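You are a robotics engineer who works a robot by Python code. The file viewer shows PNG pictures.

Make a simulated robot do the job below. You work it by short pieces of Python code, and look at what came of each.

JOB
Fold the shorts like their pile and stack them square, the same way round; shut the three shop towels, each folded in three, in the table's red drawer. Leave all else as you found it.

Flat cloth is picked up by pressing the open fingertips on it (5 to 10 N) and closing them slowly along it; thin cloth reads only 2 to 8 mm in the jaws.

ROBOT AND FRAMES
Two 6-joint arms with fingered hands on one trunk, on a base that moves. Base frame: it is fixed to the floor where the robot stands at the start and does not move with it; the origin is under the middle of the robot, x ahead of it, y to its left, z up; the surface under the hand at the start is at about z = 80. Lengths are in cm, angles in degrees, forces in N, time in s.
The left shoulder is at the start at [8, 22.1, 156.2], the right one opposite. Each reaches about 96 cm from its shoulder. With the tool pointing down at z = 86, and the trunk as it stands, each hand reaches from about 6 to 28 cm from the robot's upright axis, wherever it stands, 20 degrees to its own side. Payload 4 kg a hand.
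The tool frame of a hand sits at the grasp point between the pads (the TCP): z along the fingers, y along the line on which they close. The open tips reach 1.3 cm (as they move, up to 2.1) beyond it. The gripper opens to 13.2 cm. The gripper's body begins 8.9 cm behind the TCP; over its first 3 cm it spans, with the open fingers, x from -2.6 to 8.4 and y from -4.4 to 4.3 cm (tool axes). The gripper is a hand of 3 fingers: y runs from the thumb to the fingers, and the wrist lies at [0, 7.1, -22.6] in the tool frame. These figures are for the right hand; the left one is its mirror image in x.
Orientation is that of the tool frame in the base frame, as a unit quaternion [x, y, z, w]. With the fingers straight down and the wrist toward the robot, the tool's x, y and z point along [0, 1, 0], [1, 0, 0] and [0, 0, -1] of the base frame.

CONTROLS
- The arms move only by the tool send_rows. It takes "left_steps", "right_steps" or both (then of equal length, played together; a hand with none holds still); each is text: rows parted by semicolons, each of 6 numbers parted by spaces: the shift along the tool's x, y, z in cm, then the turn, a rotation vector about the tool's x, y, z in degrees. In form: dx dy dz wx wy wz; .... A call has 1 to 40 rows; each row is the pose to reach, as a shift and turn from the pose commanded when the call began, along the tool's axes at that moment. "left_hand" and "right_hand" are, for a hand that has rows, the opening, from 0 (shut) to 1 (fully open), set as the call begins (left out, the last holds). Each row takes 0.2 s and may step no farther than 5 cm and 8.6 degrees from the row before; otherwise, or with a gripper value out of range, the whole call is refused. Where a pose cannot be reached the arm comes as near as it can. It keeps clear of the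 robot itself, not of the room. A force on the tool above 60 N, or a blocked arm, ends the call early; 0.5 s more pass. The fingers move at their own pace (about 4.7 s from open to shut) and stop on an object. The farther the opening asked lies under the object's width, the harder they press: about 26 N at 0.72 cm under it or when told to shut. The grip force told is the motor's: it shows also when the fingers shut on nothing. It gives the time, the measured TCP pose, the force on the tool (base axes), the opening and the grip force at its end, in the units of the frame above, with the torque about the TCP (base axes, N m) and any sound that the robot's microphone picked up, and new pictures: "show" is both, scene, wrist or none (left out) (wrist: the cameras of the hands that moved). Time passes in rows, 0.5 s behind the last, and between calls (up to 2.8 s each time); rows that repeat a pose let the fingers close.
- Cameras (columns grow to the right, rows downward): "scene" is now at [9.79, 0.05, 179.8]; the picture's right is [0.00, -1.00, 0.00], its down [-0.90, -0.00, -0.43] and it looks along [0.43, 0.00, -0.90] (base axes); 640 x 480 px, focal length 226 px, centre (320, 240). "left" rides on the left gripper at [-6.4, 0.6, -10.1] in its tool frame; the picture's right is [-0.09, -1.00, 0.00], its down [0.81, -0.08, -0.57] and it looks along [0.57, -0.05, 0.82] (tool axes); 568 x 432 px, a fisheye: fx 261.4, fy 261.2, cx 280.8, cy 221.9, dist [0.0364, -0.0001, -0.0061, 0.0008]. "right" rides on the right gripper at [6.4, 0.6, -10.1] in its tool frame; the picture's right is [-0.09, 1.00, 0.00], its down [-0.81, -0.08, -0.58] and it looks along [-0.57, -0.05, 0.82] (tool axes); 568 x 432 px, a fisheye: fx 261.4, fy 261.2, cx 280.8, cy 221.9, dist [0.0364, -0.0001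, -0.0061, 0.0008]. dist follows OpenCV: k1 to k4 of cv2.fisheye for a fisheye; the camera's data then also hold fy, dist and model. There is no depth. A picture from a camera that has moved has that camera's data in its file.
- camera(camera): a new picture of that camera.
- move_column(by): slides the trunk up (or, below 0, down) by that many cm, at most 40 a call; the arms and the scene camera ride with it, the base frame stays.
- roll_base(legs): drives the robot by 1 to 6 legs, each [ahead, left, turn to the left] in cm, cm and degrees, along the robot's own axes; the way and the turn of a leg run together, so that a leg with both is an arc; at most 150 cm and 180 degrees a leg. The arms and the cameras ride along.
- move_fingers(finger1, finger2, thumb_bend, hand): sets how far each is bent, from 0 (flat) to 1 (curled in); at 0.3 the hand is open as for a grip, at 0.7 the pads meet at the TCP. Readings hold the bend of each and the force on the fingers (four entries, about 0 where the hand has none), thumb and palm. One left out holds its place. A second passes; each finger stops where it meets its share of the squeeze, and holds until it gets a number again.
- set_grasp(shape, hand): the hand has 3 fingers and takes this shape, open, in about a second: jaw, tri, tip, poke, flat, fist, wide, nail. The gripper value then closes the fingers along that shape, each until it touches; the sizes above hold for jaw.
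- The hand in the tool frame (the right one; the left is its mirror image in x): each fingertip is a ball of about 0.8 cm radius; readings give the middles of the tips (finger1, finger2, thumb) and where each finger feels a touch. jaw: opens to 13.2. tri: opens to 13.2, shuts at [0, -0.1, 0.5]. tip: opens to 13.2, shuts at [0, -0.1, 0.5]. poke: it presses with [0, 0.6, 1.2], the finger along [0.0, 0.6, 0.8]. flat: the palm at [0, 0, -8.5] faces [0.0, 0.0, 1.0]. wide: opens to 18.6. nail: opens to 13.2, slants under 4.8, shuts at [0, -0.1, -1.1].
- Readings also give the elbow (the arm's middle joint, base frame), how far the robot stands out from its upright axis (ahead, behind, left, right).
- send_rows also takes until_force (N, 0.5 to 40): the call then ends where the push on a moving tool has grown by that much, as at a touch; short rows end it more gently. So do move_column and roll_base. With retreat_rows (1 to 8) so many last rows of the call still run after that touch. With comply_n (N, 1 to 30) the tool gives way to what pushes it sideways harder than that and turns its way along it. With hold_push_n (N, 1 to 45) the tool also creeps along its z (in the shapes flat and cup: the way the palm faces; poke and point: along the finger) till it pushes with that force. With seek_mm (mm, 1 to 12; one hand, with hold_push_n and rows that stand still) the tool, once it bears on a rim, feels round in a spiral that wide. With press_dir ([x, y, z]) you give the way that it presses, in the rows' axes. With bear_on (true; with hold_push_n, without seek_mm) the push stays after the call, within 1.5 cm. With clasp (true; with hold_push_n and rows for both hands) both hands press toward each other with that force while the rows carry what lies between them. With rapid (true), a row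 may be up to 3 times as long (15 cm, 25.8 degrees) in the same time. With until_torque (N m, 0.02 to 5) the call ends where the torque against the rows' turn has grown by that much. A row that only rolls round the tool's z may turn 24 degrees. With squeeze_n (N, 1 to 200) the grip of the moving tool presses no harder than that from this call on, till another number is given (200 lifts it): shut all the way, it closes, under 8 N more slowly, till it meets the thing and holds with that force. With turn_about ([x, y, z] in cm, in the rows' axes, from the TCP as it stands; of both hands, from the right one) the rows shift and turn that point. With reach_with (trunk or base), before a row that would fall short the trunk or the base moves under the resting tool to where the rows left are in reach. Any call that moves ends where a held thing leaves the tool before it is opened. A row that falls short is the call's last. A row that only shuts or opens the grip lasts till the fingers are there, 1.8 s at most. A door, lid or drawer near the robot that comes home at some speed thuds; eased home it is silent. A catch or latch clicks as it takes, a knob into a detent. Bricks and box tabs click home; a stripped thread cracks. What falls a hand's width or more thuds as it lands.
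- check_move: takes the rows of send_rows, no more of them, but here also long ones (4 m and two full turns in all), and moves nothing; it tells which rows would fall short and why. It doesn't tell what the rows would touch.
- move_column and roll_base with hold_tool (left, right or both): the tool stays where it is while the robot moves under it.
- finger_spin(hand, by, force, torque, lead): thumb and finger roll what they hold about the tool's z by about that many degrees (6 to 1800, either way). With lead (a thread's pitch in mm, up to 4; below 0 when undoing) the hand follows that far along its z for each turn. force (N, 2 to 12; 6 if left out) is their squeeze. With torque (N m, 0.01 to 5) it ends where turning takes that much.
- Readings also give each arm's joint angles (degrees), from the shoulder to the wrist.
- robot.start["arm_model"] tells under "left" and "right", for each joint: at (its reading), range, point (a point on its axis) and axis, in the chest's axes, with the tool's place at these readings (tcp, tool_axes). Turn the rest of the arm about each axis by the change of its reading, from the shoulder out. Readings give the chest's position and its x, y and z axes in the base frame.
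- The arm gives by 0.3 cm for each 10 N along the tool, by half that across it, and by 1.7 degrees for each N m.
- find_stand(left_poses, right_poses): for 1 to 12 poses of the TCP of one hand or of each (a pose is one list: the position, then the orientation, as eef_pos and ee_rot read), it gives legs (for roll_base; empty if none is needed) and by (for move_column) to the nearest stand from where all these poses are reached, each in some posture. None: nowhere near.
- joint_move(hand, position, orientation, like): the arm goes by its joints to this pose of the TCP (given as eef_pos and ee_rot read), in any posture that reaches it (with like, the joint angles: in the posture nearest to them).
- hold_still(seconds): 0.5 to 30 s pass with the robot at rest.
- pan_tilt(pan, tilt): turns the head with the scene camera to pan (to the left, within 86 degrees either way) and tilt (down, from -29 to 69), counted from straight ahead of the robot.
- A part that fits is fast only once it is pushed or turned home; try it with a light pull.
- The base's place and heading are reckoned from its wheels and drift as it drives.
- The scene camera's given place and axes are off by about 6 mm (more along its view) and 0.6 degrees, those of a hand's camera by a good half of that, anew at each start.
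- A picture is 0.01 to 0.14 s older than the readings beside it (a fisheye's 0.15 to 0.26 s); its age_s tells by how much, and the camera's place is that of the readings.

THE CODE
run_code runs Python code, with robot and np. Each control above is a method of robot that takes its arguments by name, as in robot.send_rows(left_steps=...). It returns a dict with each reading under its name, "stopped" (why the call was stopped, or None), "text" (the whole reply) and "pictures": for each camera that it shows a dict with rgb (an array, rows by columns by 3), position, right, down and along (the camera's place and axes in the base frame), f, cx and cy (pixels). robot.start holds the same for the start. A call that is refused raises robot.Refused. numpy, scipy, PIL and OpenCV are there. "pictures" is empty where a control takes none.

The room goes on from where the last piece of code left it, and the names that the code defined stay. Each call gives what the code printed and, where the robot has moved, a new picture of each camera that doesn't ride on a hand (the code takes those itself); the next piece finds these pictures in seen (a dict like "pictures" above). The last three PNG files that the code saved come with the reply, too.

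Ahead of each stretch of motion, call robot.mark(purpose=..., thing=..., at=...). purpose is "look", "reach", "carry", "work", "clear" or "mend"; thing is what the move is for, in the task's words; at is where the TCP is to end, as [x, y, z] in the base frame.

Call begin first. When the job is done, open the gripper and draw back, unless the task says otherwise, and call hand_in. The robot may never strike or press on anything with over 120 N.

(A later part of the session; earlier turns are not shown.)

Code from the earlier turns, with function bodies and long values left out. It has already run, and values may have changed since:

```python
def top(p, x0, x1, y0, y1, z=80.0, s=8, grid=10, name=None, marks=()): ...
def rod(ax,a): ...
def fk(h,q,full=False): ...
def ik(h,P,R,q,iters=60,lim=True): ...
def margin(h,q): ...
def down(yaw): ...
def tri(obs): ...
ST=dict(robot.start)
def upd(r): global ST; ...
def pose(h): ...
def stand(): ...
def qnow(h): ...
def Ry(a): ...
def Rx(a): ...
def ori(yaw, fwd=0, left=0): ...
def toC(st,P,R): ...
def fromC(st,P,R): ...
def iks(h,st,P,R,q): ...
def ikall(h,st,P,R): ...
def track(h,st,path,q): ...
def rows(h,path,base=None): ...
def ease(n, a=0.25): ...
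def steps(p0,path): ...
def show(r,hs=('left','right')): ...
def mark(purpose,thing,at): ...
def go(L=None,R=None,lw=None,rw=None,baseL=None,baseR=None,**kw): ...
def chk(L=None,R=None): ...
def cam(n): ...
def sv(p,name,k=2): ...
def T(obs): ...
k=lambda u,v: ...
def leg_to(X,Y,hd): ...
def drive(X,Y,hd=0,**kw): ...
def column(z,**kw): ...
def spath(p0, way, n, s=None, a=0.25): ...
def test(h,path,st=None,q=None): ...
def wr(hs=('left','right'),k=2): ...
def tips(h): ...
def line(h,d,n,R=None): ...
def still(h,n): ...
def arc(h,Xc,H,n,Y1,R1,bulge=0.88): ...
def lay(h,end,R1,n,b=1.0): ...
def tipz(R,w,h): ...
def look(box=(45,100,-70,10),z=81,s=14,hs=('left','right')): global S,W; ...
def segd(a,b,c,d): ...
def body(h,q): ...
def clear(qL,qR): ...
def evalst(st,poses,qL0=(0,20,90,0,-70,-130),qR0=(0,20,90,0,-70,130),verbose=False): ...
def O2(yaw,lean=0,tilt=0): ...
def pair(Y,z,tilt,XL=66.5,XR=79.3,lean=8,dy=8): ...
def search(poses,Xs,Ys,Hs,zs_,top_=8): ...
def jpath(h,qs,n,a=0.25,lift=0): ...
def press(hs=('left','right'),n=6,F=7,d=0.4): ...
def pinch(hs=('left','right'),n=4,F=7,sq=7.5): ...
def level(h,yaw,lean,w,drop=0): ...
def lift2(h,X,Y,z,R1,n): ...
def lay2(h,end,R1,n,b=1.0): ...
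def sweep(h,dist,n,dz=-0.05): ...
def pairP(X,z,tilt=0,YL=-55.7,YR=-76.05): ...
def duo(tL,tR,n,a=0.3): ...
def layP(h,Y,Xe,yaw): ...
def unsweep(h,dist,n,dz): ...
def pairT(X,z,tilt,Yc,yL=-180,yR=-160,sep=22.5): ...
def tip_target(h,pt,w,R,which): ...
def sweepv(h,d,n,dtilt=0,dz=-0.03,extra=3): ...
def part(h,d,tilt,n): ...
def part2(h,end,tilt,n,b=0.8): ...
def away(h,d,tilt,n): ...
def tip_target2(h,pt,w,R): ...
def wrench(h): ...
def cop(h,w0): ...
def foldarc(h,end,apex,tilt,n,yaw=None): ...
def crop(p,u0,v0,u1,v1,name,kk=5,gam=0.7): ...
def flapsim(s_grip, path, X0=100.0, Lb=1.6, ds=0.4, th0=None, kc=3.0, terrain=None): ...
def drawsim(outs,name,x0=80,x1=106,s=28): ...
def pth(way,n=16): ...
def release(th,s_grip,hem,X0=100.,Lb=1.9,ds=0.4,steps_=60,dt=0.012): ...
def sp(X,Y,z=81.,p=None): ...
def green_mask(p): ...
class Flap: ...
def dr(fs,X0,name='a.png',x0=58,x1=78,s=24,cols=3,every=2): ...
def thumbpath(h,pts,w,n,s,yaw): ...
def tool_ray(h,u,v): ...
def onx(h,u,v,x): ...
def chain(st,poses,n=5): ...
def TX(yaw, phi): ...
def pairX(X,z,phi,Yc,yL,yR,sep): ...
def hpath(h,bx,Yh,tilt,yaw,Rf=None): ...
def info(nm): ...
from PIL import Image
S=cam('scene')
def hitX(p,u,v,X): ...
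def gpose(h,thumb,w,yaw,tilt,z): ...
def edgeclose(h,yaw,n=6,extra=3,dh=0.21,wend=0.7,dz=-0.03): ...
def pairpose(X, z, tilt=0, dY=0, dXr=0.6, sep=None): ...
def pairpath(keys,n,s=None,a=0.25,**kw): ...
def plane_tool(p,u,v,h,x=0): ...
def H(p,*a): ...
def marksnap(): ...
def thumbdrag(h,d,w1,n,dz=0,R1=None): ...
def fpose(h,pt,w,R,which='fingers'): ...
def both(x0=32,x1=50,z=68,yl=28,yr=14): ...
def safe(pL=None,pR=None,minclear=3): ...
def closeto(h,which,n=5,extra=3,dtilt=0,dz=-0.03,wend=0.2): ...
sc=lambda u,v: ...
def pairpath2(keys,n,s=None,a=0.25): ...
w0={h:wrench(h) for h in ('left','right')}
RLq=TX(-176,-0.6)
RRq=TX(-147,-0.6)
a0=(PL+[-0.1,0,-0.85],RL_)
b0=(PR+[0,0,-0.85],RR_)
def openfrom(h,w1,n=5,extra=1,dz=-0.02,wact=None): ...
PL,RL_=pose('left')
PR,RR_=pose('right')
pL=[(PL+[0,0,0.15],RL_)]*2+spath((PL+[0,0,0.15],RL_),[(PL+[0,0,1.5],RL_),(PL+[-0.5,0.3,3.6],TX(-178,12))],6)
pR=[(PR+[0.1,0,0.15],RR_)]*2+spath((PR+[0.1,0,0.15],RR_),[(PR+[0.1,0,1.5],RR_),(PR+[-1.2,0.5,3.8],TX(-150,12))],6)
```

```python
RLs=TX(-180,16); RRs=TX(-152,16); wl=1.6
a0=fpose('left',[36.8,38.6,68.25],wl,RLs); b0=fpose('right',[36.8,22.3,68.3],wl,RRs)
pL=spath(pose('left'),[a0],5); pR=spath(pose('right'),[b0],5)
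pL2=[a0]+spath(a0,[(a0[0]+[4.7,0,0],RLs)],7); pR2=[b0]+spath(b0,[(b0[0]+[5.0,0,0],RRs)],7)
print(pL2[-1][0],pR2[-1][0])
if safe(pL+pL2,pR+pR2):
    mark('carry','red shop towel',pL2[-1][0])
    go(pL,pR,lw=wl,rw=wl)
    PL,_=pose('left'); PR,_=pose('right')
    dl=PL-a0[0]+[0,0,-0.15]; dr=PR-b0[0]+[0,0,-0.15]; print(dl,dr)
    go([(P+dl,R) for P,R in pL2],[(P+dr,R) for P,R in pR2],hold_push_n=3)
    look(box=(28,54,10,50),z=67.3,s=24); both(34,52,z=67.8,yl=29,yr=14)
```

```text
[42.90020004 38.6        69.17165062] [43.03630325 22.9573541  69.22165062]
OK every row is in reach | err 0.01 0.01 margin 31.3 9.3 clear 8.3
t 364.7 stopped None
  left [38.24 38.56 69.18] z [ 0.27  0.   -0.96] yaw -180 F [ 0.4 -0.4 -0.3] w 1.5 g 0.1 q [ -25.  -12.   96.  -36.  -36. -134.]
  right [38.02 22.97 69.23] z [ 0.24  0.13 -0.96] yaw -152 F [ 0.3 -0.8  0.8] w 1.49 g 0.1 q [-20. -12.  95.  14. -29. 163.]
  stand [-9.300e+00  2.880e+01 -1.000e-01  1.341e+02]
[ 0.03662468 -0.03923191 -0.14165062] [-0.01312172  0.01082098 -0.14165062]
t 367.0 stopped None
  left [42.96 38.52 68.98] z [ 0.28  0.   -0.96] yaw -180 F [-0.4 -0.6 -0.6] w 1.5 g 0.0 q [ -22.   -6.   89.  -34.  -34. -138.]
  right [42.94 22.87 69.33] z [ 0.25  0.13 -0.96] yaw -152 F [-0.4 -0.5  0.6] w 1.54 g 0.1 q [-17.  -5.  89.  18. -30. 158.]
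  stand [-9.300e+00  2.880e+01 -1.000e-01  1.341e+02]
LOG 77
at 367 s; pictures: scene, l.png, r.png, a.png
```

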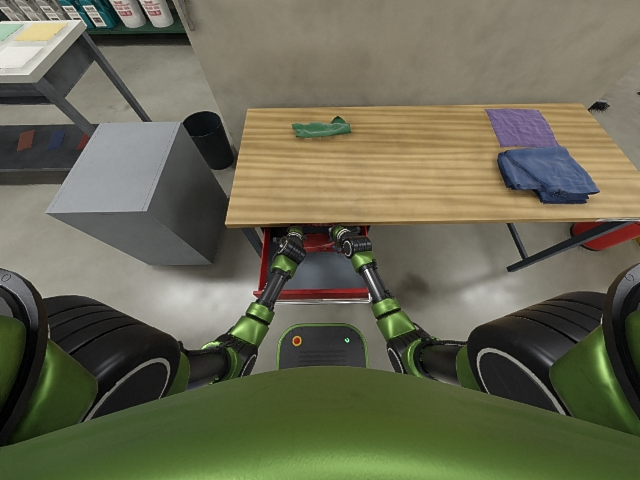

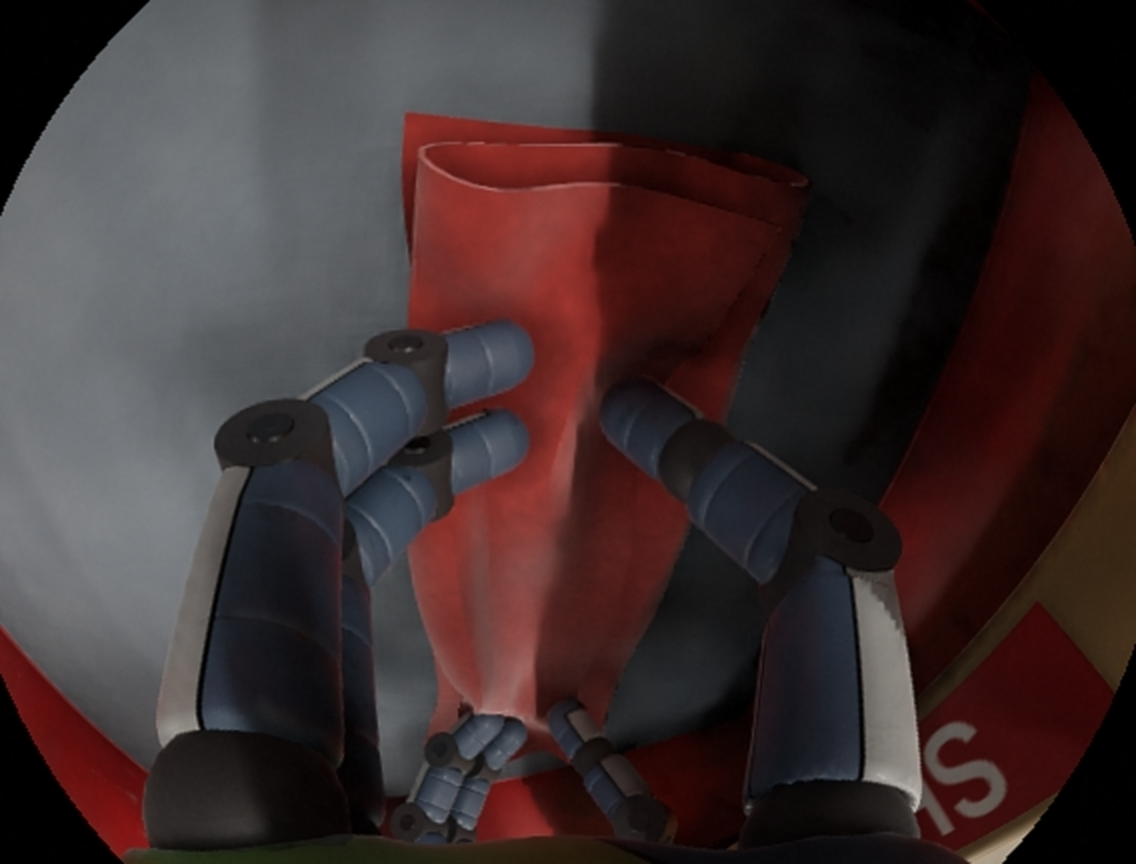

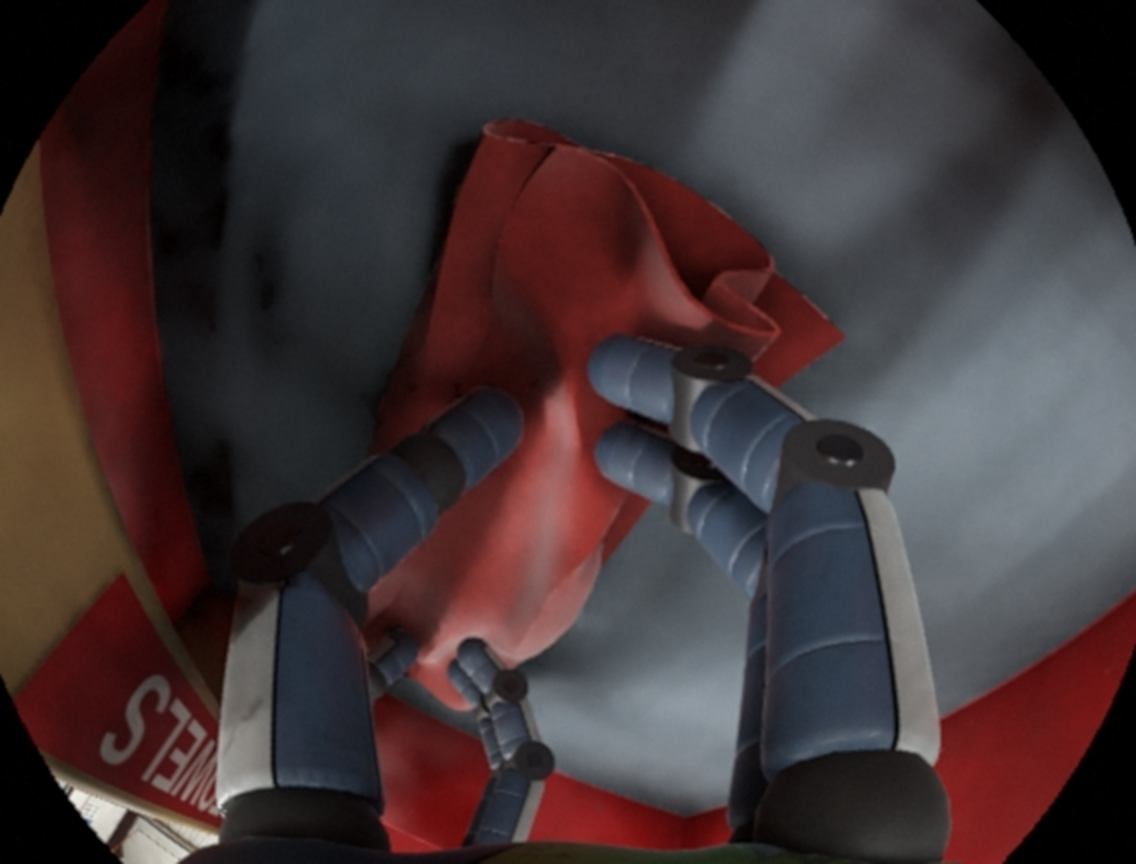

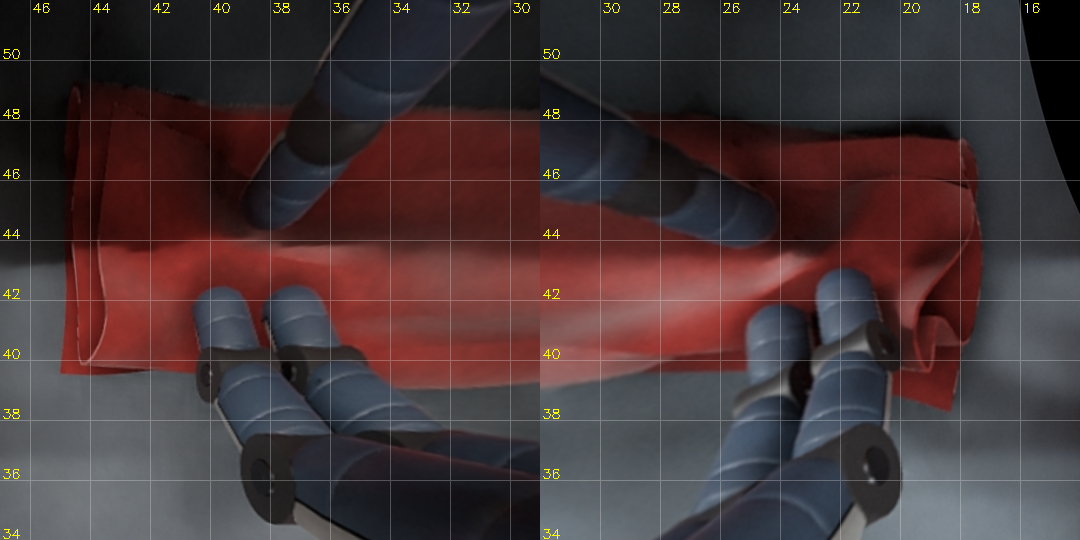

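```python
top(S,85,115,5,52,z=81,s=20,grid=2,name='a.png')
def tst(st,items,q0=None):
    out=[]
    for h,path in items:
        q=qnow(h) if q0 is None else q0[h]
        qs,es=track(h,np.array(st,float),path,q); out.append((h[0],round(float(es[-1]),2),round(float(margin(h,qs[-1]))),qs[-1].round(0).tolist()))
    return out
for ch in (134,128):
  for bx in (17,19):
    for yr in (-152,-160):
        it=[(h,spath((np.array([bx+55,Y,88.]),ori(yw)),[(np.array([X,Y,81.6]),TX(yw,3))],8)) for h,X,Y,yw in (('left',95,38.5,-180),('right',97,17,yr))]
        print(ch,bx,yr,tst([bx,28.8,0,ch],it))
for bt in (0,-15,-25):
  for yr in (-152,-144):
    it=[(h,spath((np.array([36,Y,80.]),ori(yw)),[(np.array([24.3,Y,68.6]),ori(yw,bt))],8)) for h,Y,yw in (('left',41,-180),('right',19.5,yr))]
    print('lay',bt,yr,tst([-9,28.8,0,134],it))
```

```text
134 17 -152 [('l', 0.0, 9, [-11.0, 46.0, 39.0, -11.0, -43.0, -163.0]), ('r', 0.01, 16, [-6.0, 56.0, 18.0, 26.0, -37.0, 142.0])]
134 17 -160 [('l', 0.0, 9, [-11.0, 46.0, 39.0, -11.0, -43.0, -163.0]), ('r', 0.0, 14, [-7.0, 53.0, 24.0, 15.0, -37.0, 158.0])]
134 19 -152 [('l', 0.0, 8, [-12.0, 40.0, 49.0, -11.0, -48.0, -164.0]), ('r', 0.0, 24, [-6.0, 46.0, 38.0, 21.0, -46.0, 148.0])]
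134 19 -160 [('l', 0.0, 8, [-12.0, 40.0, 49.0, -11.0, -48.0, -164.0]), ('r', 0.0, 11, [-7.0, 45.0, 41.0, 13.0, -44.0, 161.0])]
128 17 -152 [('l', 0.0, 6, [-11.0, 44.0, 52.0, -9.0, -54.0, -166.0]), ('r', 0.0, 21, [-6.0, 50.0, 42.0, 19.0, -52.0, 151.0])]
128 17 -160 [('l', 0.0, 6, [-11.0, 44.0, 52.0, -9.0, -54.0, -166.0]), ('r', 0.0, 9, [-7.0, 49.0, 44.0, 12.0, -51.0, 163.0])]
128 19 -152 [('l', 0.0, 6, [-12.0, 40.0, 60.0, -9.0, -58.0, -166.0]), ('r', 0.0, 19, [-6.0, 44.0, 52.0, 18.0, -57.0, 153.0])]
128 19 -160 [('l', 0.0, 6, [-12.0, 40.0, 60.0, -9.0, -58.0, -166.0]), ('r', 0.0, 8, [-7.0, 43.0, 53.0, 11.0, -55.0, 164.0])]
lay 0 -152 [('l', 0.01, 30, [-28.0, -25.0, 109.0, -23.0, -50.0, -142.0]), ('r', 2.07, 0, [-26.0, -25.0, 109.0, 2.0, -44.0, 172.0])]
lay 0 -144 [('l', 0.01, 30, [-28.0, -25.0, 109.0, -23.0, -50.0, -142.0]), ('r', 0.01, 9, [-24.0, -24.0, 109.0, 11.0, -46.0, 163.0])]
lay -15 -152 [('l', 0.0, 16, [-22.0, -17.0, 105.0, -10.0, -65.0, -156.0]), ('r', 0.1, 0, [-21.0, -16.0, 104.0, 10.0, -62.0, 172.0])]
lay -15 -144 [('l', 0.0, 16, [-22.0, -17.0, 105.0, -10.0, -65.0, -156.0]), ('r', 0.0, 11, [-18.0, -16.0, 104.0, 17.0, -64.0, 161.0])]
lay -25 -152 [('l', 0.01, 12, [-19.0, -12.0, 100.0, -5.0, -75.0, -160.0]), ('r', 0.01, 0, [-18.0, -11.0, 99.0, 14.0, -72.0, 172.0])]
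lay -25 -144 [('l', 0.01, 12, [-19.0, -12.0, 100.0, -5.0, -75.0, -160.0]), ('r', 0.01, 10, [-16.0, -10.0, 98.0, 20.0, -74.0, 162.0])]
at 367 s; pictures: a.png
```

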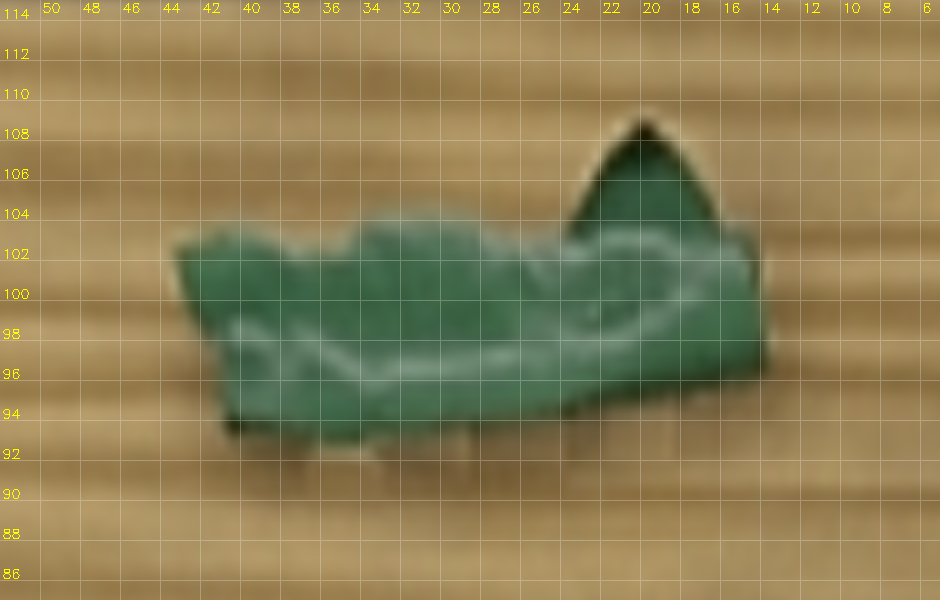

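```python
PL,RL_=pose('left'); PR,RR_=pose('right')
pL=spath((PL,RL_),[(PL+[-0.1,0,1.3],TX(-180,21)),(PL+[-2.2,0,4.5],TX(-180,22)),(PL+[-2.2,0,11],TX(-179,16)),(np.array([46,38.3,86.5]),TX(-177,8)),(np.array([56,38,88]),TX(-176,3))],20,a=0.2)
pR=spath((PR,RR_),[(PR+[-0.1,0,1.3],TX(-151,20)),(PR+[-2.2,-0.5,4.5],TX(-150,21)),(PR+[-2.2,-2,11],TX(-149,16)),(np.array([47,18.5,86.5]),TX(-148,8)),(np.array([58,17,88]),TX(-148,3))],20,a=0.2)
def edgegap(h,path,w):
    # least X gap between thumb link / body / camera and the table edge while they are at its height
    s=1 if h=='right' else -1; j=5.05+0.36*w
    pts=[np.array([0,-(w/2+1.7),0.4])*(1-t)+np.array([0,-j,-3.9])*t for t in np.linspace(0,1,5)]+[np.array([0,-j,-3.9])*(1-t)+np.array([0,-4.4,-8.9])*t for t in np.linspace(0,1,8)]+[np.array([x*s,-4.4,z]) for x in (-2,2) for z in (-9,-10.5,-12)]+[np.array([8.4*s,y,z]) for y in (-1,2) for z in (-8.9,-11.5)]
    g=99
    for P,R in path:
        Q=P+np.array(pts)@R.T; m=(Q[:,2]>76.8)&(Q[:,2]<80.6)
        if m.any(): g=min(g,46.4-Q[m,0].max())
    return round(g,2)
print(edgegap('left',pL,1.5),edgegap('right',pR,1.5),edgegap('left',[pose('left')],1.5))
if safe(pL,pR) and min(edgegap('left',pL,1.5),edgegap('right',pR,1.5))>0.1:
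    mark('clear','red shop towel',pL[-1][0])
    go(pL,pR)
    look(box=(15,60,5,55),z=67.8,s=20)
```

```text
0.56 0.56 0.62
OK every row is in reach | err 0.02 0.02 margin 10.9 13.9 clear 9.0
t 371.5 stopped None
  left [55.95 38.01 87.94] z [ 0.06  0.   -1.  ] yaw -177 F [-0.1 -0.9  0.6] w 1.54 g 0.2 q [ -15.   22.   90.  -14.  -71. -162.]
  right [57.96 16.93 87.99] z [ 0.05  0.03 -1.  ] yaw -148 F [ 0.4 -0.4 -0.2] w 1.54 g 0.1 q [ -6.  25.  86.  18. -71. 155.]
  stand [-9.100e+00  2.880e+01 -1.000e-01  1.341e+02]
LOG 78
at 371 s; pictures: scene, l.png, r.png, a.png
```

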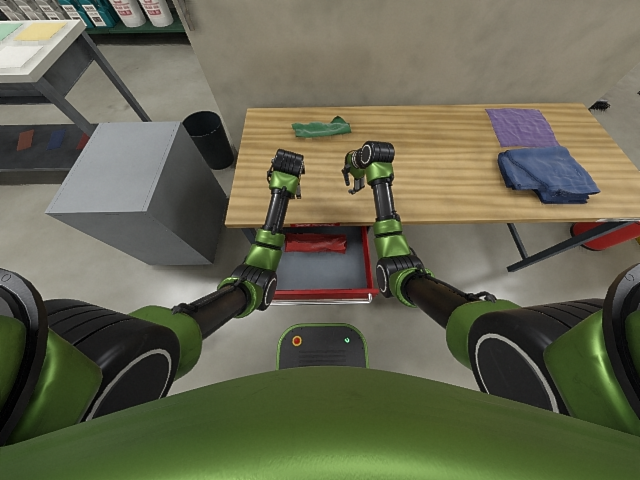

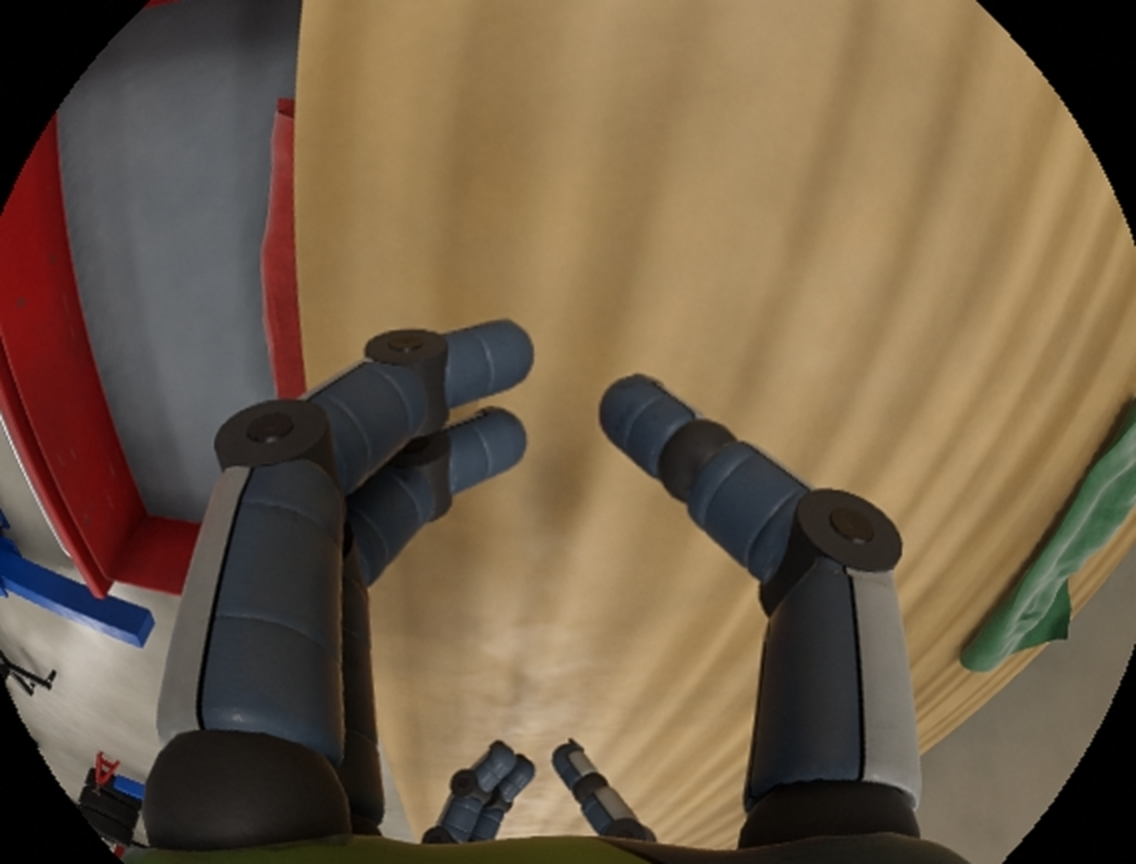

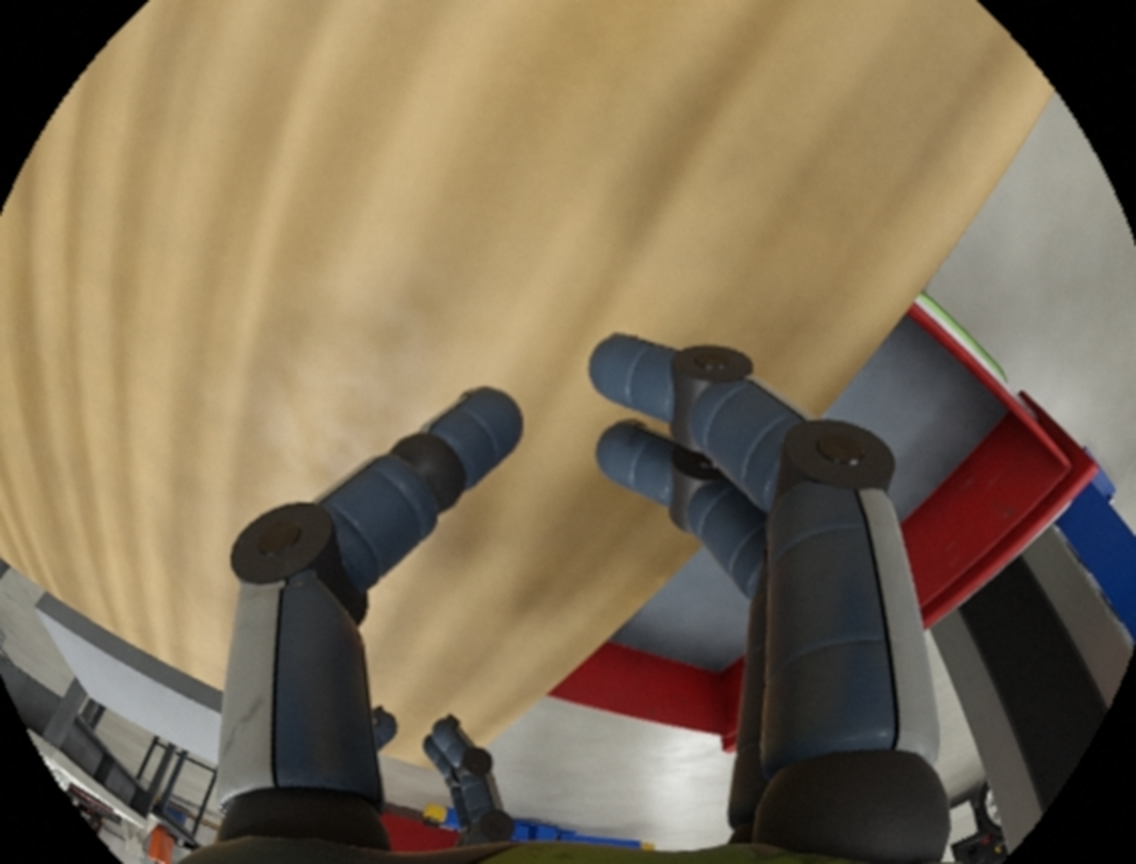

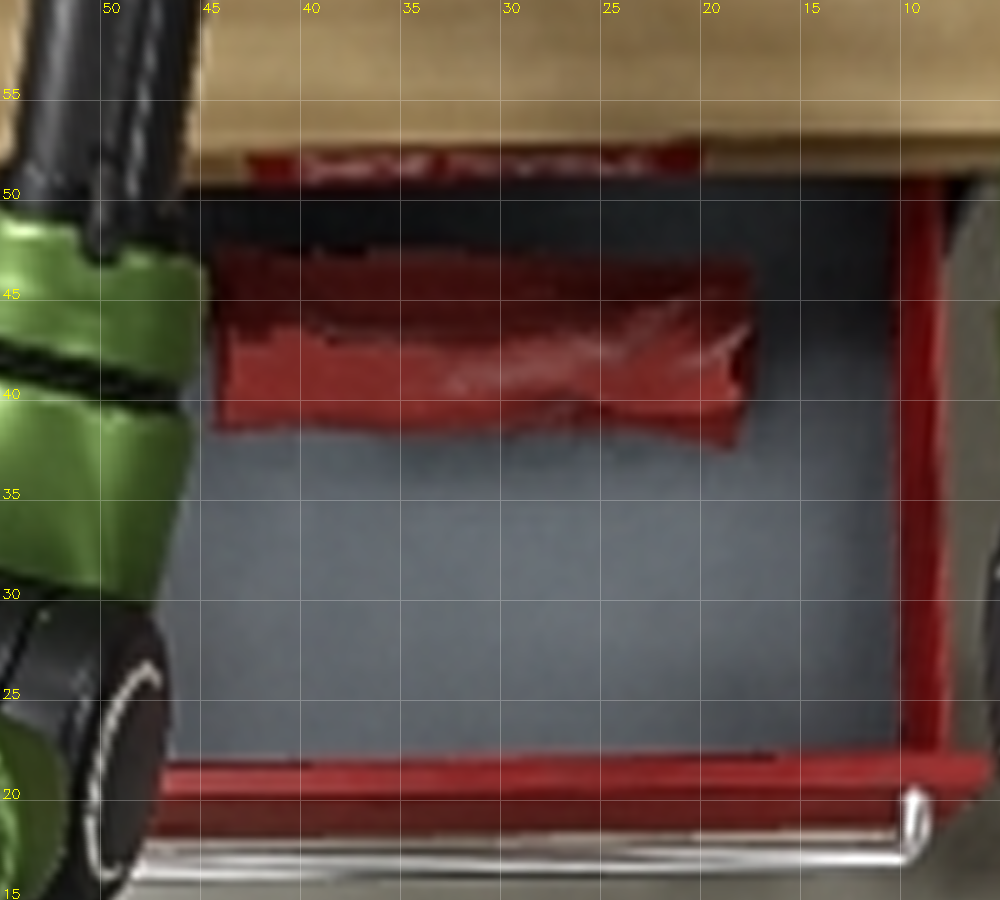

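```python
mark('reach','green shop towel',[94.5,37.5,85])
r=drive(19,28.8,0)
S=cam('scene'); top(S,85,115,5,52,z=81,s=20,grid=2,name='a.png')
W=wr(('left','right'))
```

```text
leg [28.09, 0.02, 0.13]
t 373.9 stopped None
  left [83.19 38.31 88.08] z [ 0.06  0.   -1.  ] yaw -176 F [ 0.5 -0.8 -0.5] w 1.54 g 0.1 q [ -15.   22.   91.  -14.  -71. -162.]
  right [85.27 17.28 88.11] z [ 0.05  0.04 -1.  ] yaw -148 F [ 1.   0.5 -1.1] w 1.54 g 0.1 q [ -6.  25.  86.  18. -71. 155.]
  stand [1.820e+01 2.890e+01 1.000e-01 1.341e+02]
at 374 s; pictures: scene, a.png, l.png, r.png
```

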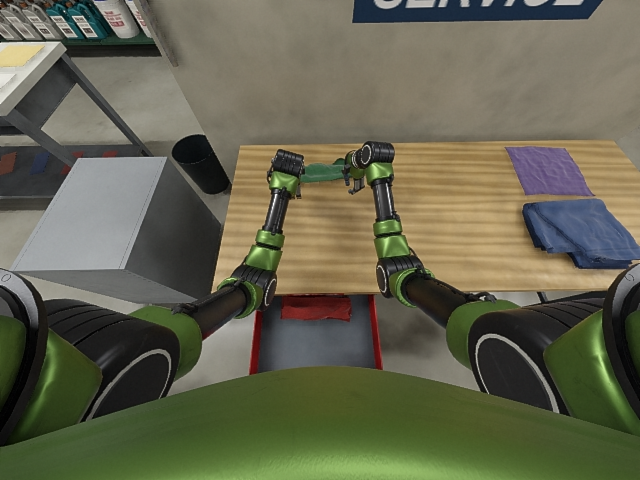

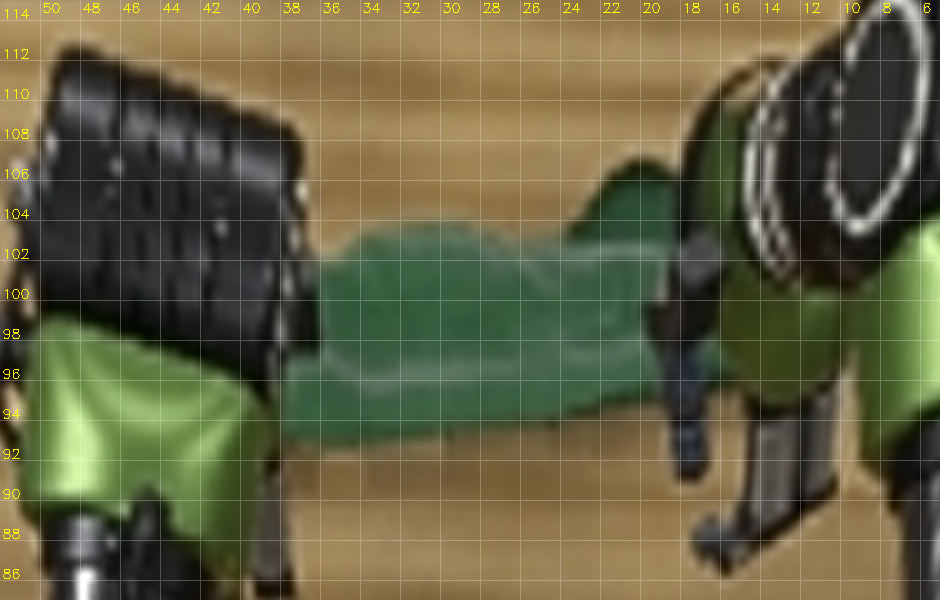

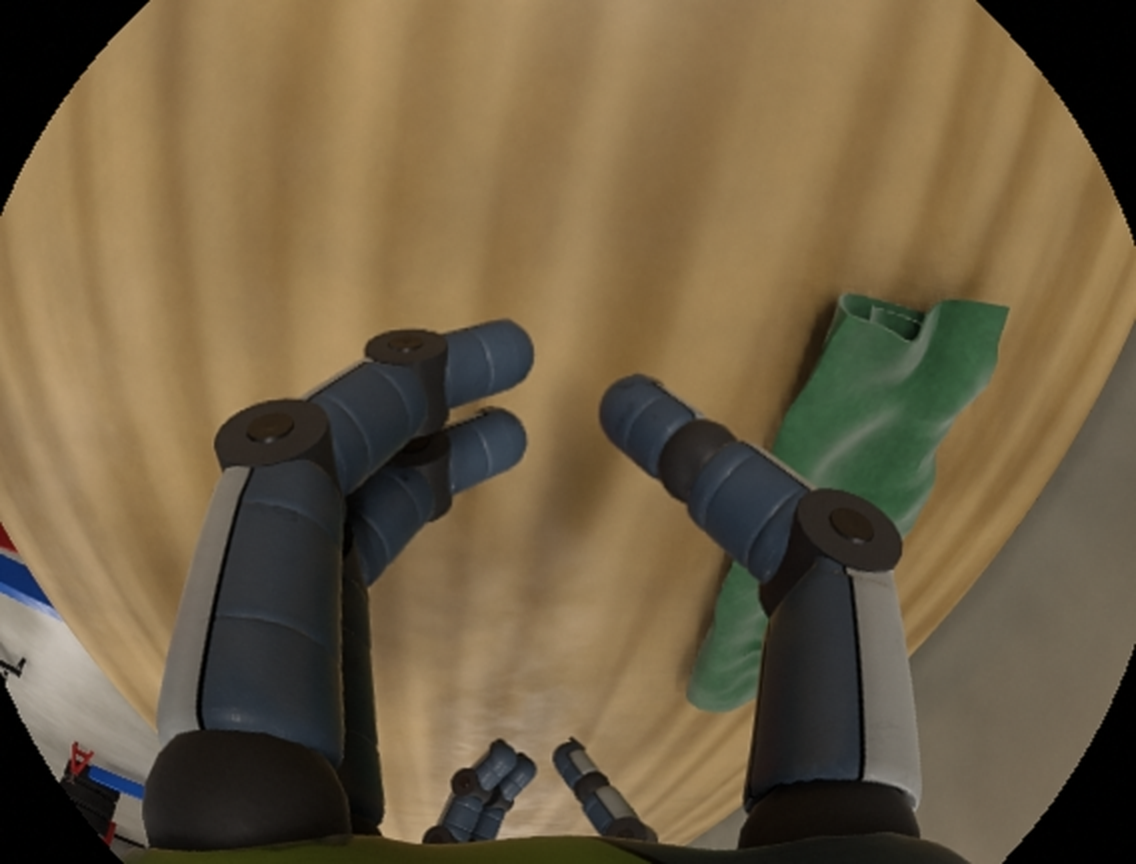

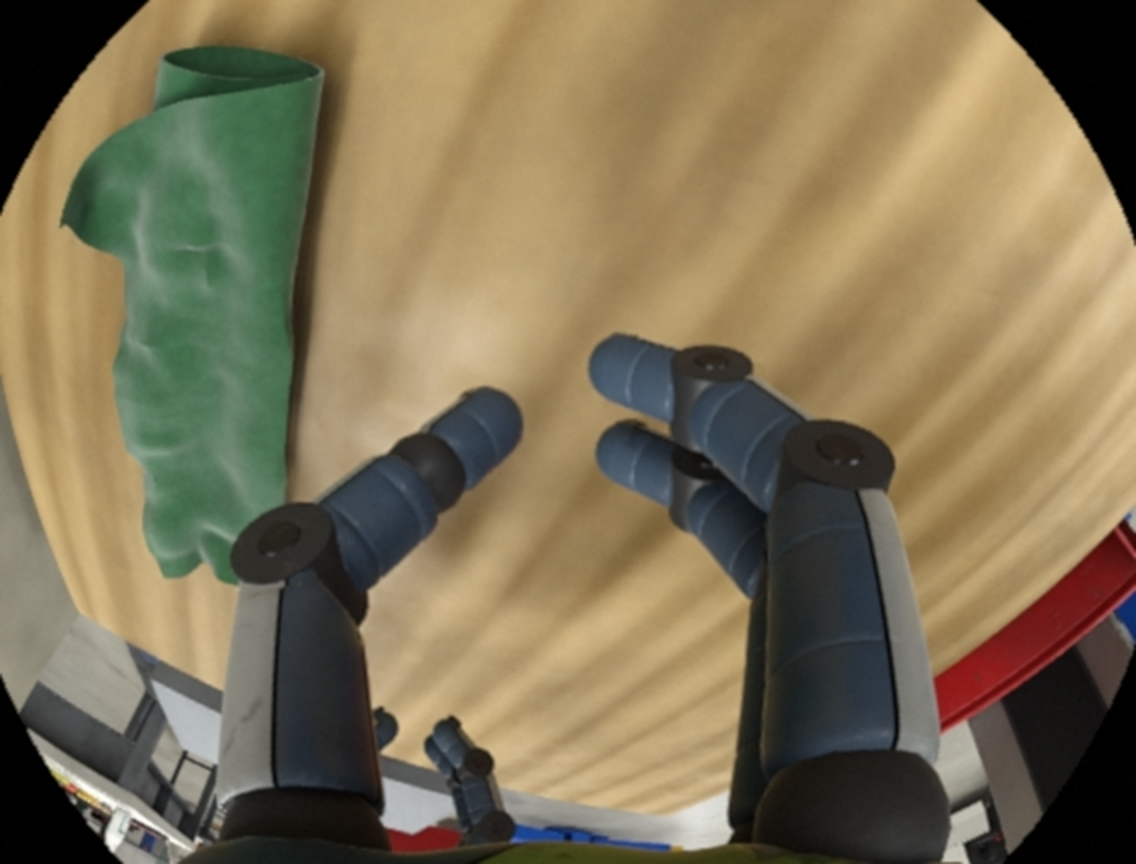

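```python
pl,pr=W['left'],W['right']
crop(pl,780,250,1040,450,'l.png',kk=8,gam=0.7); crop(pr,40,20,360,280,'r.png',kk=6,gam=0.7)
print('L near',H(pl,(839,300,81),(818,365,81.2),(785,420,81.2)),'inner hem',H(pl,(872,308,80.6),(870,320,80.6)),'top corner',H(pl,(1008,308,81)))
print('R near',H(pr,(324,72,81.2),(305,200,81.2),(292,350,81.2)),'far',H(pr,(162,60,81)),'side',H(pr,(230,46,80.3)))
Wg0=W
wl,wr_=4.2,4.3
tL=fpose('left',[97.3,37.6,85.3],wl,TX(-176,3),'thumb'); tR=fpose('right',[99.4,18.6,85.3],wr_,TX(-148,3),'thumb')
pL=spath(pose('left'),[tL],9); pR=spath(pose('right'),[tR],9)
print(tL[0],tR[0]); safe(pL,pR); test('right',pR+[(tR[0]+[1.7,1,-3.9],tR[1])])
```

```text
L near [(94.0, 40.7, 81.0), (94.0, 38.0, 81.2), (93.6, 35.3, 81.2)] inner hem [(96.0, 40.7, 80.6), (96.1, 40.2, 80.6)] top corner [(103.7, 42.8, 81.0)]
R near [(96.3, 13.2, 81.2), (95.5, 17.6, 81.2), (94.6, 23.6, 81.2)] far [(103.6, 14.4, 81.0)] side [(101.0, 13.4, 80.3)]
[94.33929152 37.39296709 85.56503333] [96.84070134 17.00077271 85.56241654]
OK every row is in reach | err 0.01 0.01 margin 10.4 17.5 clear 11.0
right err 0.70 margin 13 |j5|min 37 dq 28 end [ -6.  58.  15.  29. -37. 137.] steps [4.4 0.1]
at 374 s; pictures: scene, l.png, r.png
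```

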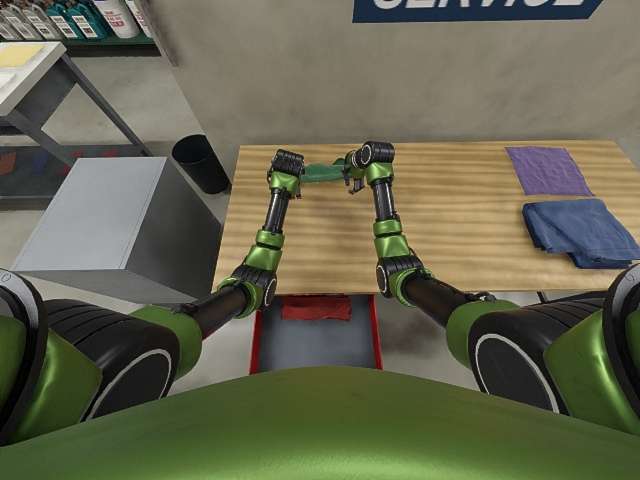

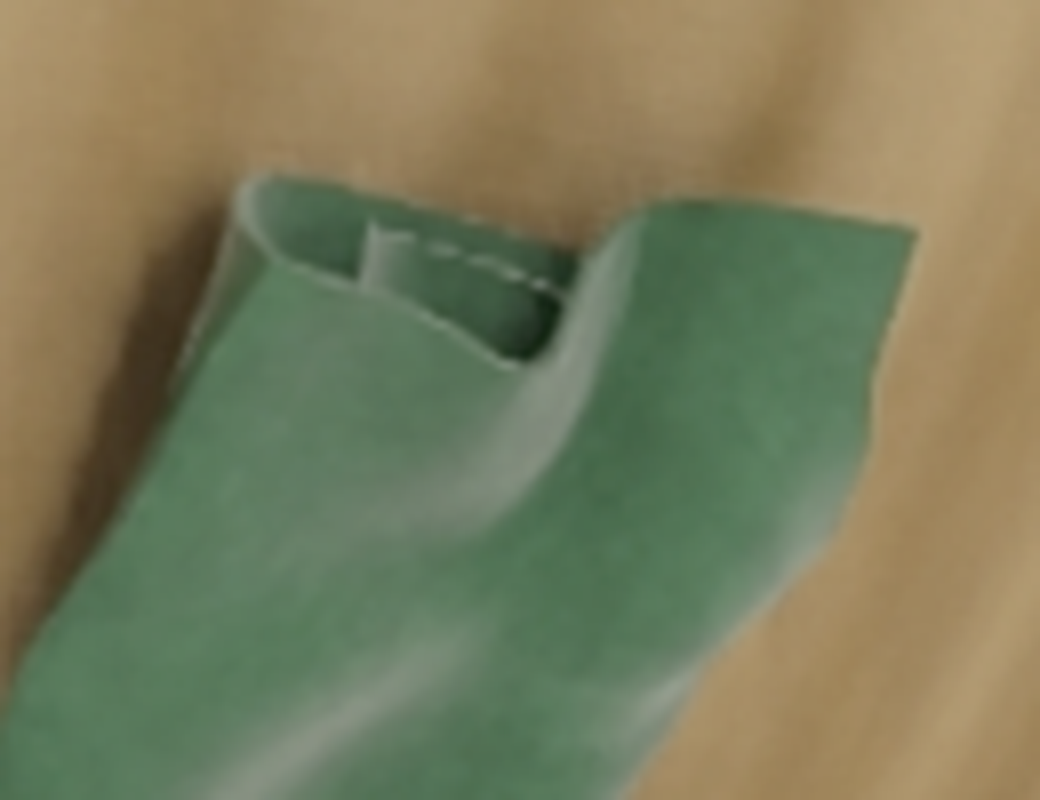

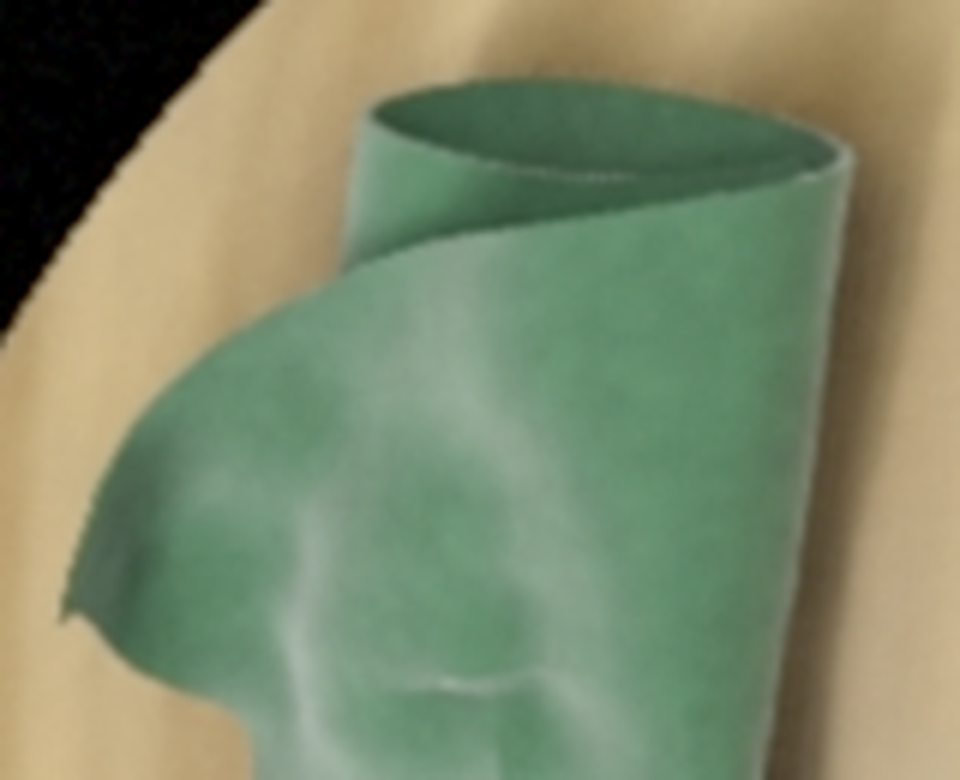

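```python
tL=fpose('left',[97.7,37.4,88.8],wl,TX(-176,3),'thumb'); tR=fpose('right',[99.2,18.5,88.8],wr_,TX(-148,3),'thumb')
pL=spath(pose('left'),[tL],9); pR=spath(pose('right'),[tR],9)
if safe(pL,pR):
    go(pL,pR,lw=wl,rw=wr_)
    column(130)
    W=wr(('left','right'))
    mL=tL[0]+tipz(tL[1],wl,'left'); mR=tR[0]+tipz(tR[1],wr_,'right')
    top(W['left'],88,108,28,46,z=81.0,s=30,grid=2,name='a.png',marks=mL);a=np.array(Image.open('a.png')); top(W['right'],88,108,10,28,z=81,s=30,grid=2,name='a.png',marks=mR); b=np.array(Image.open('a.png')); Image.fromarray(np.hstack([a,b])).save('a.png')
```

```text
OK every row is in reach | err 0.01 0.01 margin 10.4 17.5 clear 10.7
t 376.8 stopped None
  left [94.95 37.19 88.93] z [ 0.05  0.01 -1.  ] yaw -176 F [-0.2  0.  -0.3] w 4.18 g 0.0 q [ -14.   42.   59.  -14.  -60. -160.]
  right [96.83 16.87 88.96] z [ 0.05  0.03 -1.  ] yaw -148 F [ 0.1 -0.1 -0.6] w 4.18 g 0.1 q [ -5.  45.  53.  21. -60. 149.]
  stand [1.850e+01 2.890e+01 1.000e-01 1.341e+02]
t 378.1 stopped None
  left [94.92 37.18 84.86] z [ 0.05  0.01 -1.  ] yaw -176 F [-0.1 -0.1  0.5] w 4.18 g 0.0 q [ -14.   42.   59.  -14.  -60. -160.]
  right [96.8  16.9  84.87] z [ 0.05  0.03 -1.  ] yaw -148 F [ 0.3 -0.1  0.1] w 4.18 g 0.1 q [ -5.  45.  53.  21. -60. 149.]
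  stand [1.85e+01 2.89e+01 1.00e-01 1.30e+02]
at 378 s; pictures: scene, l.png, r.png, a.png
```

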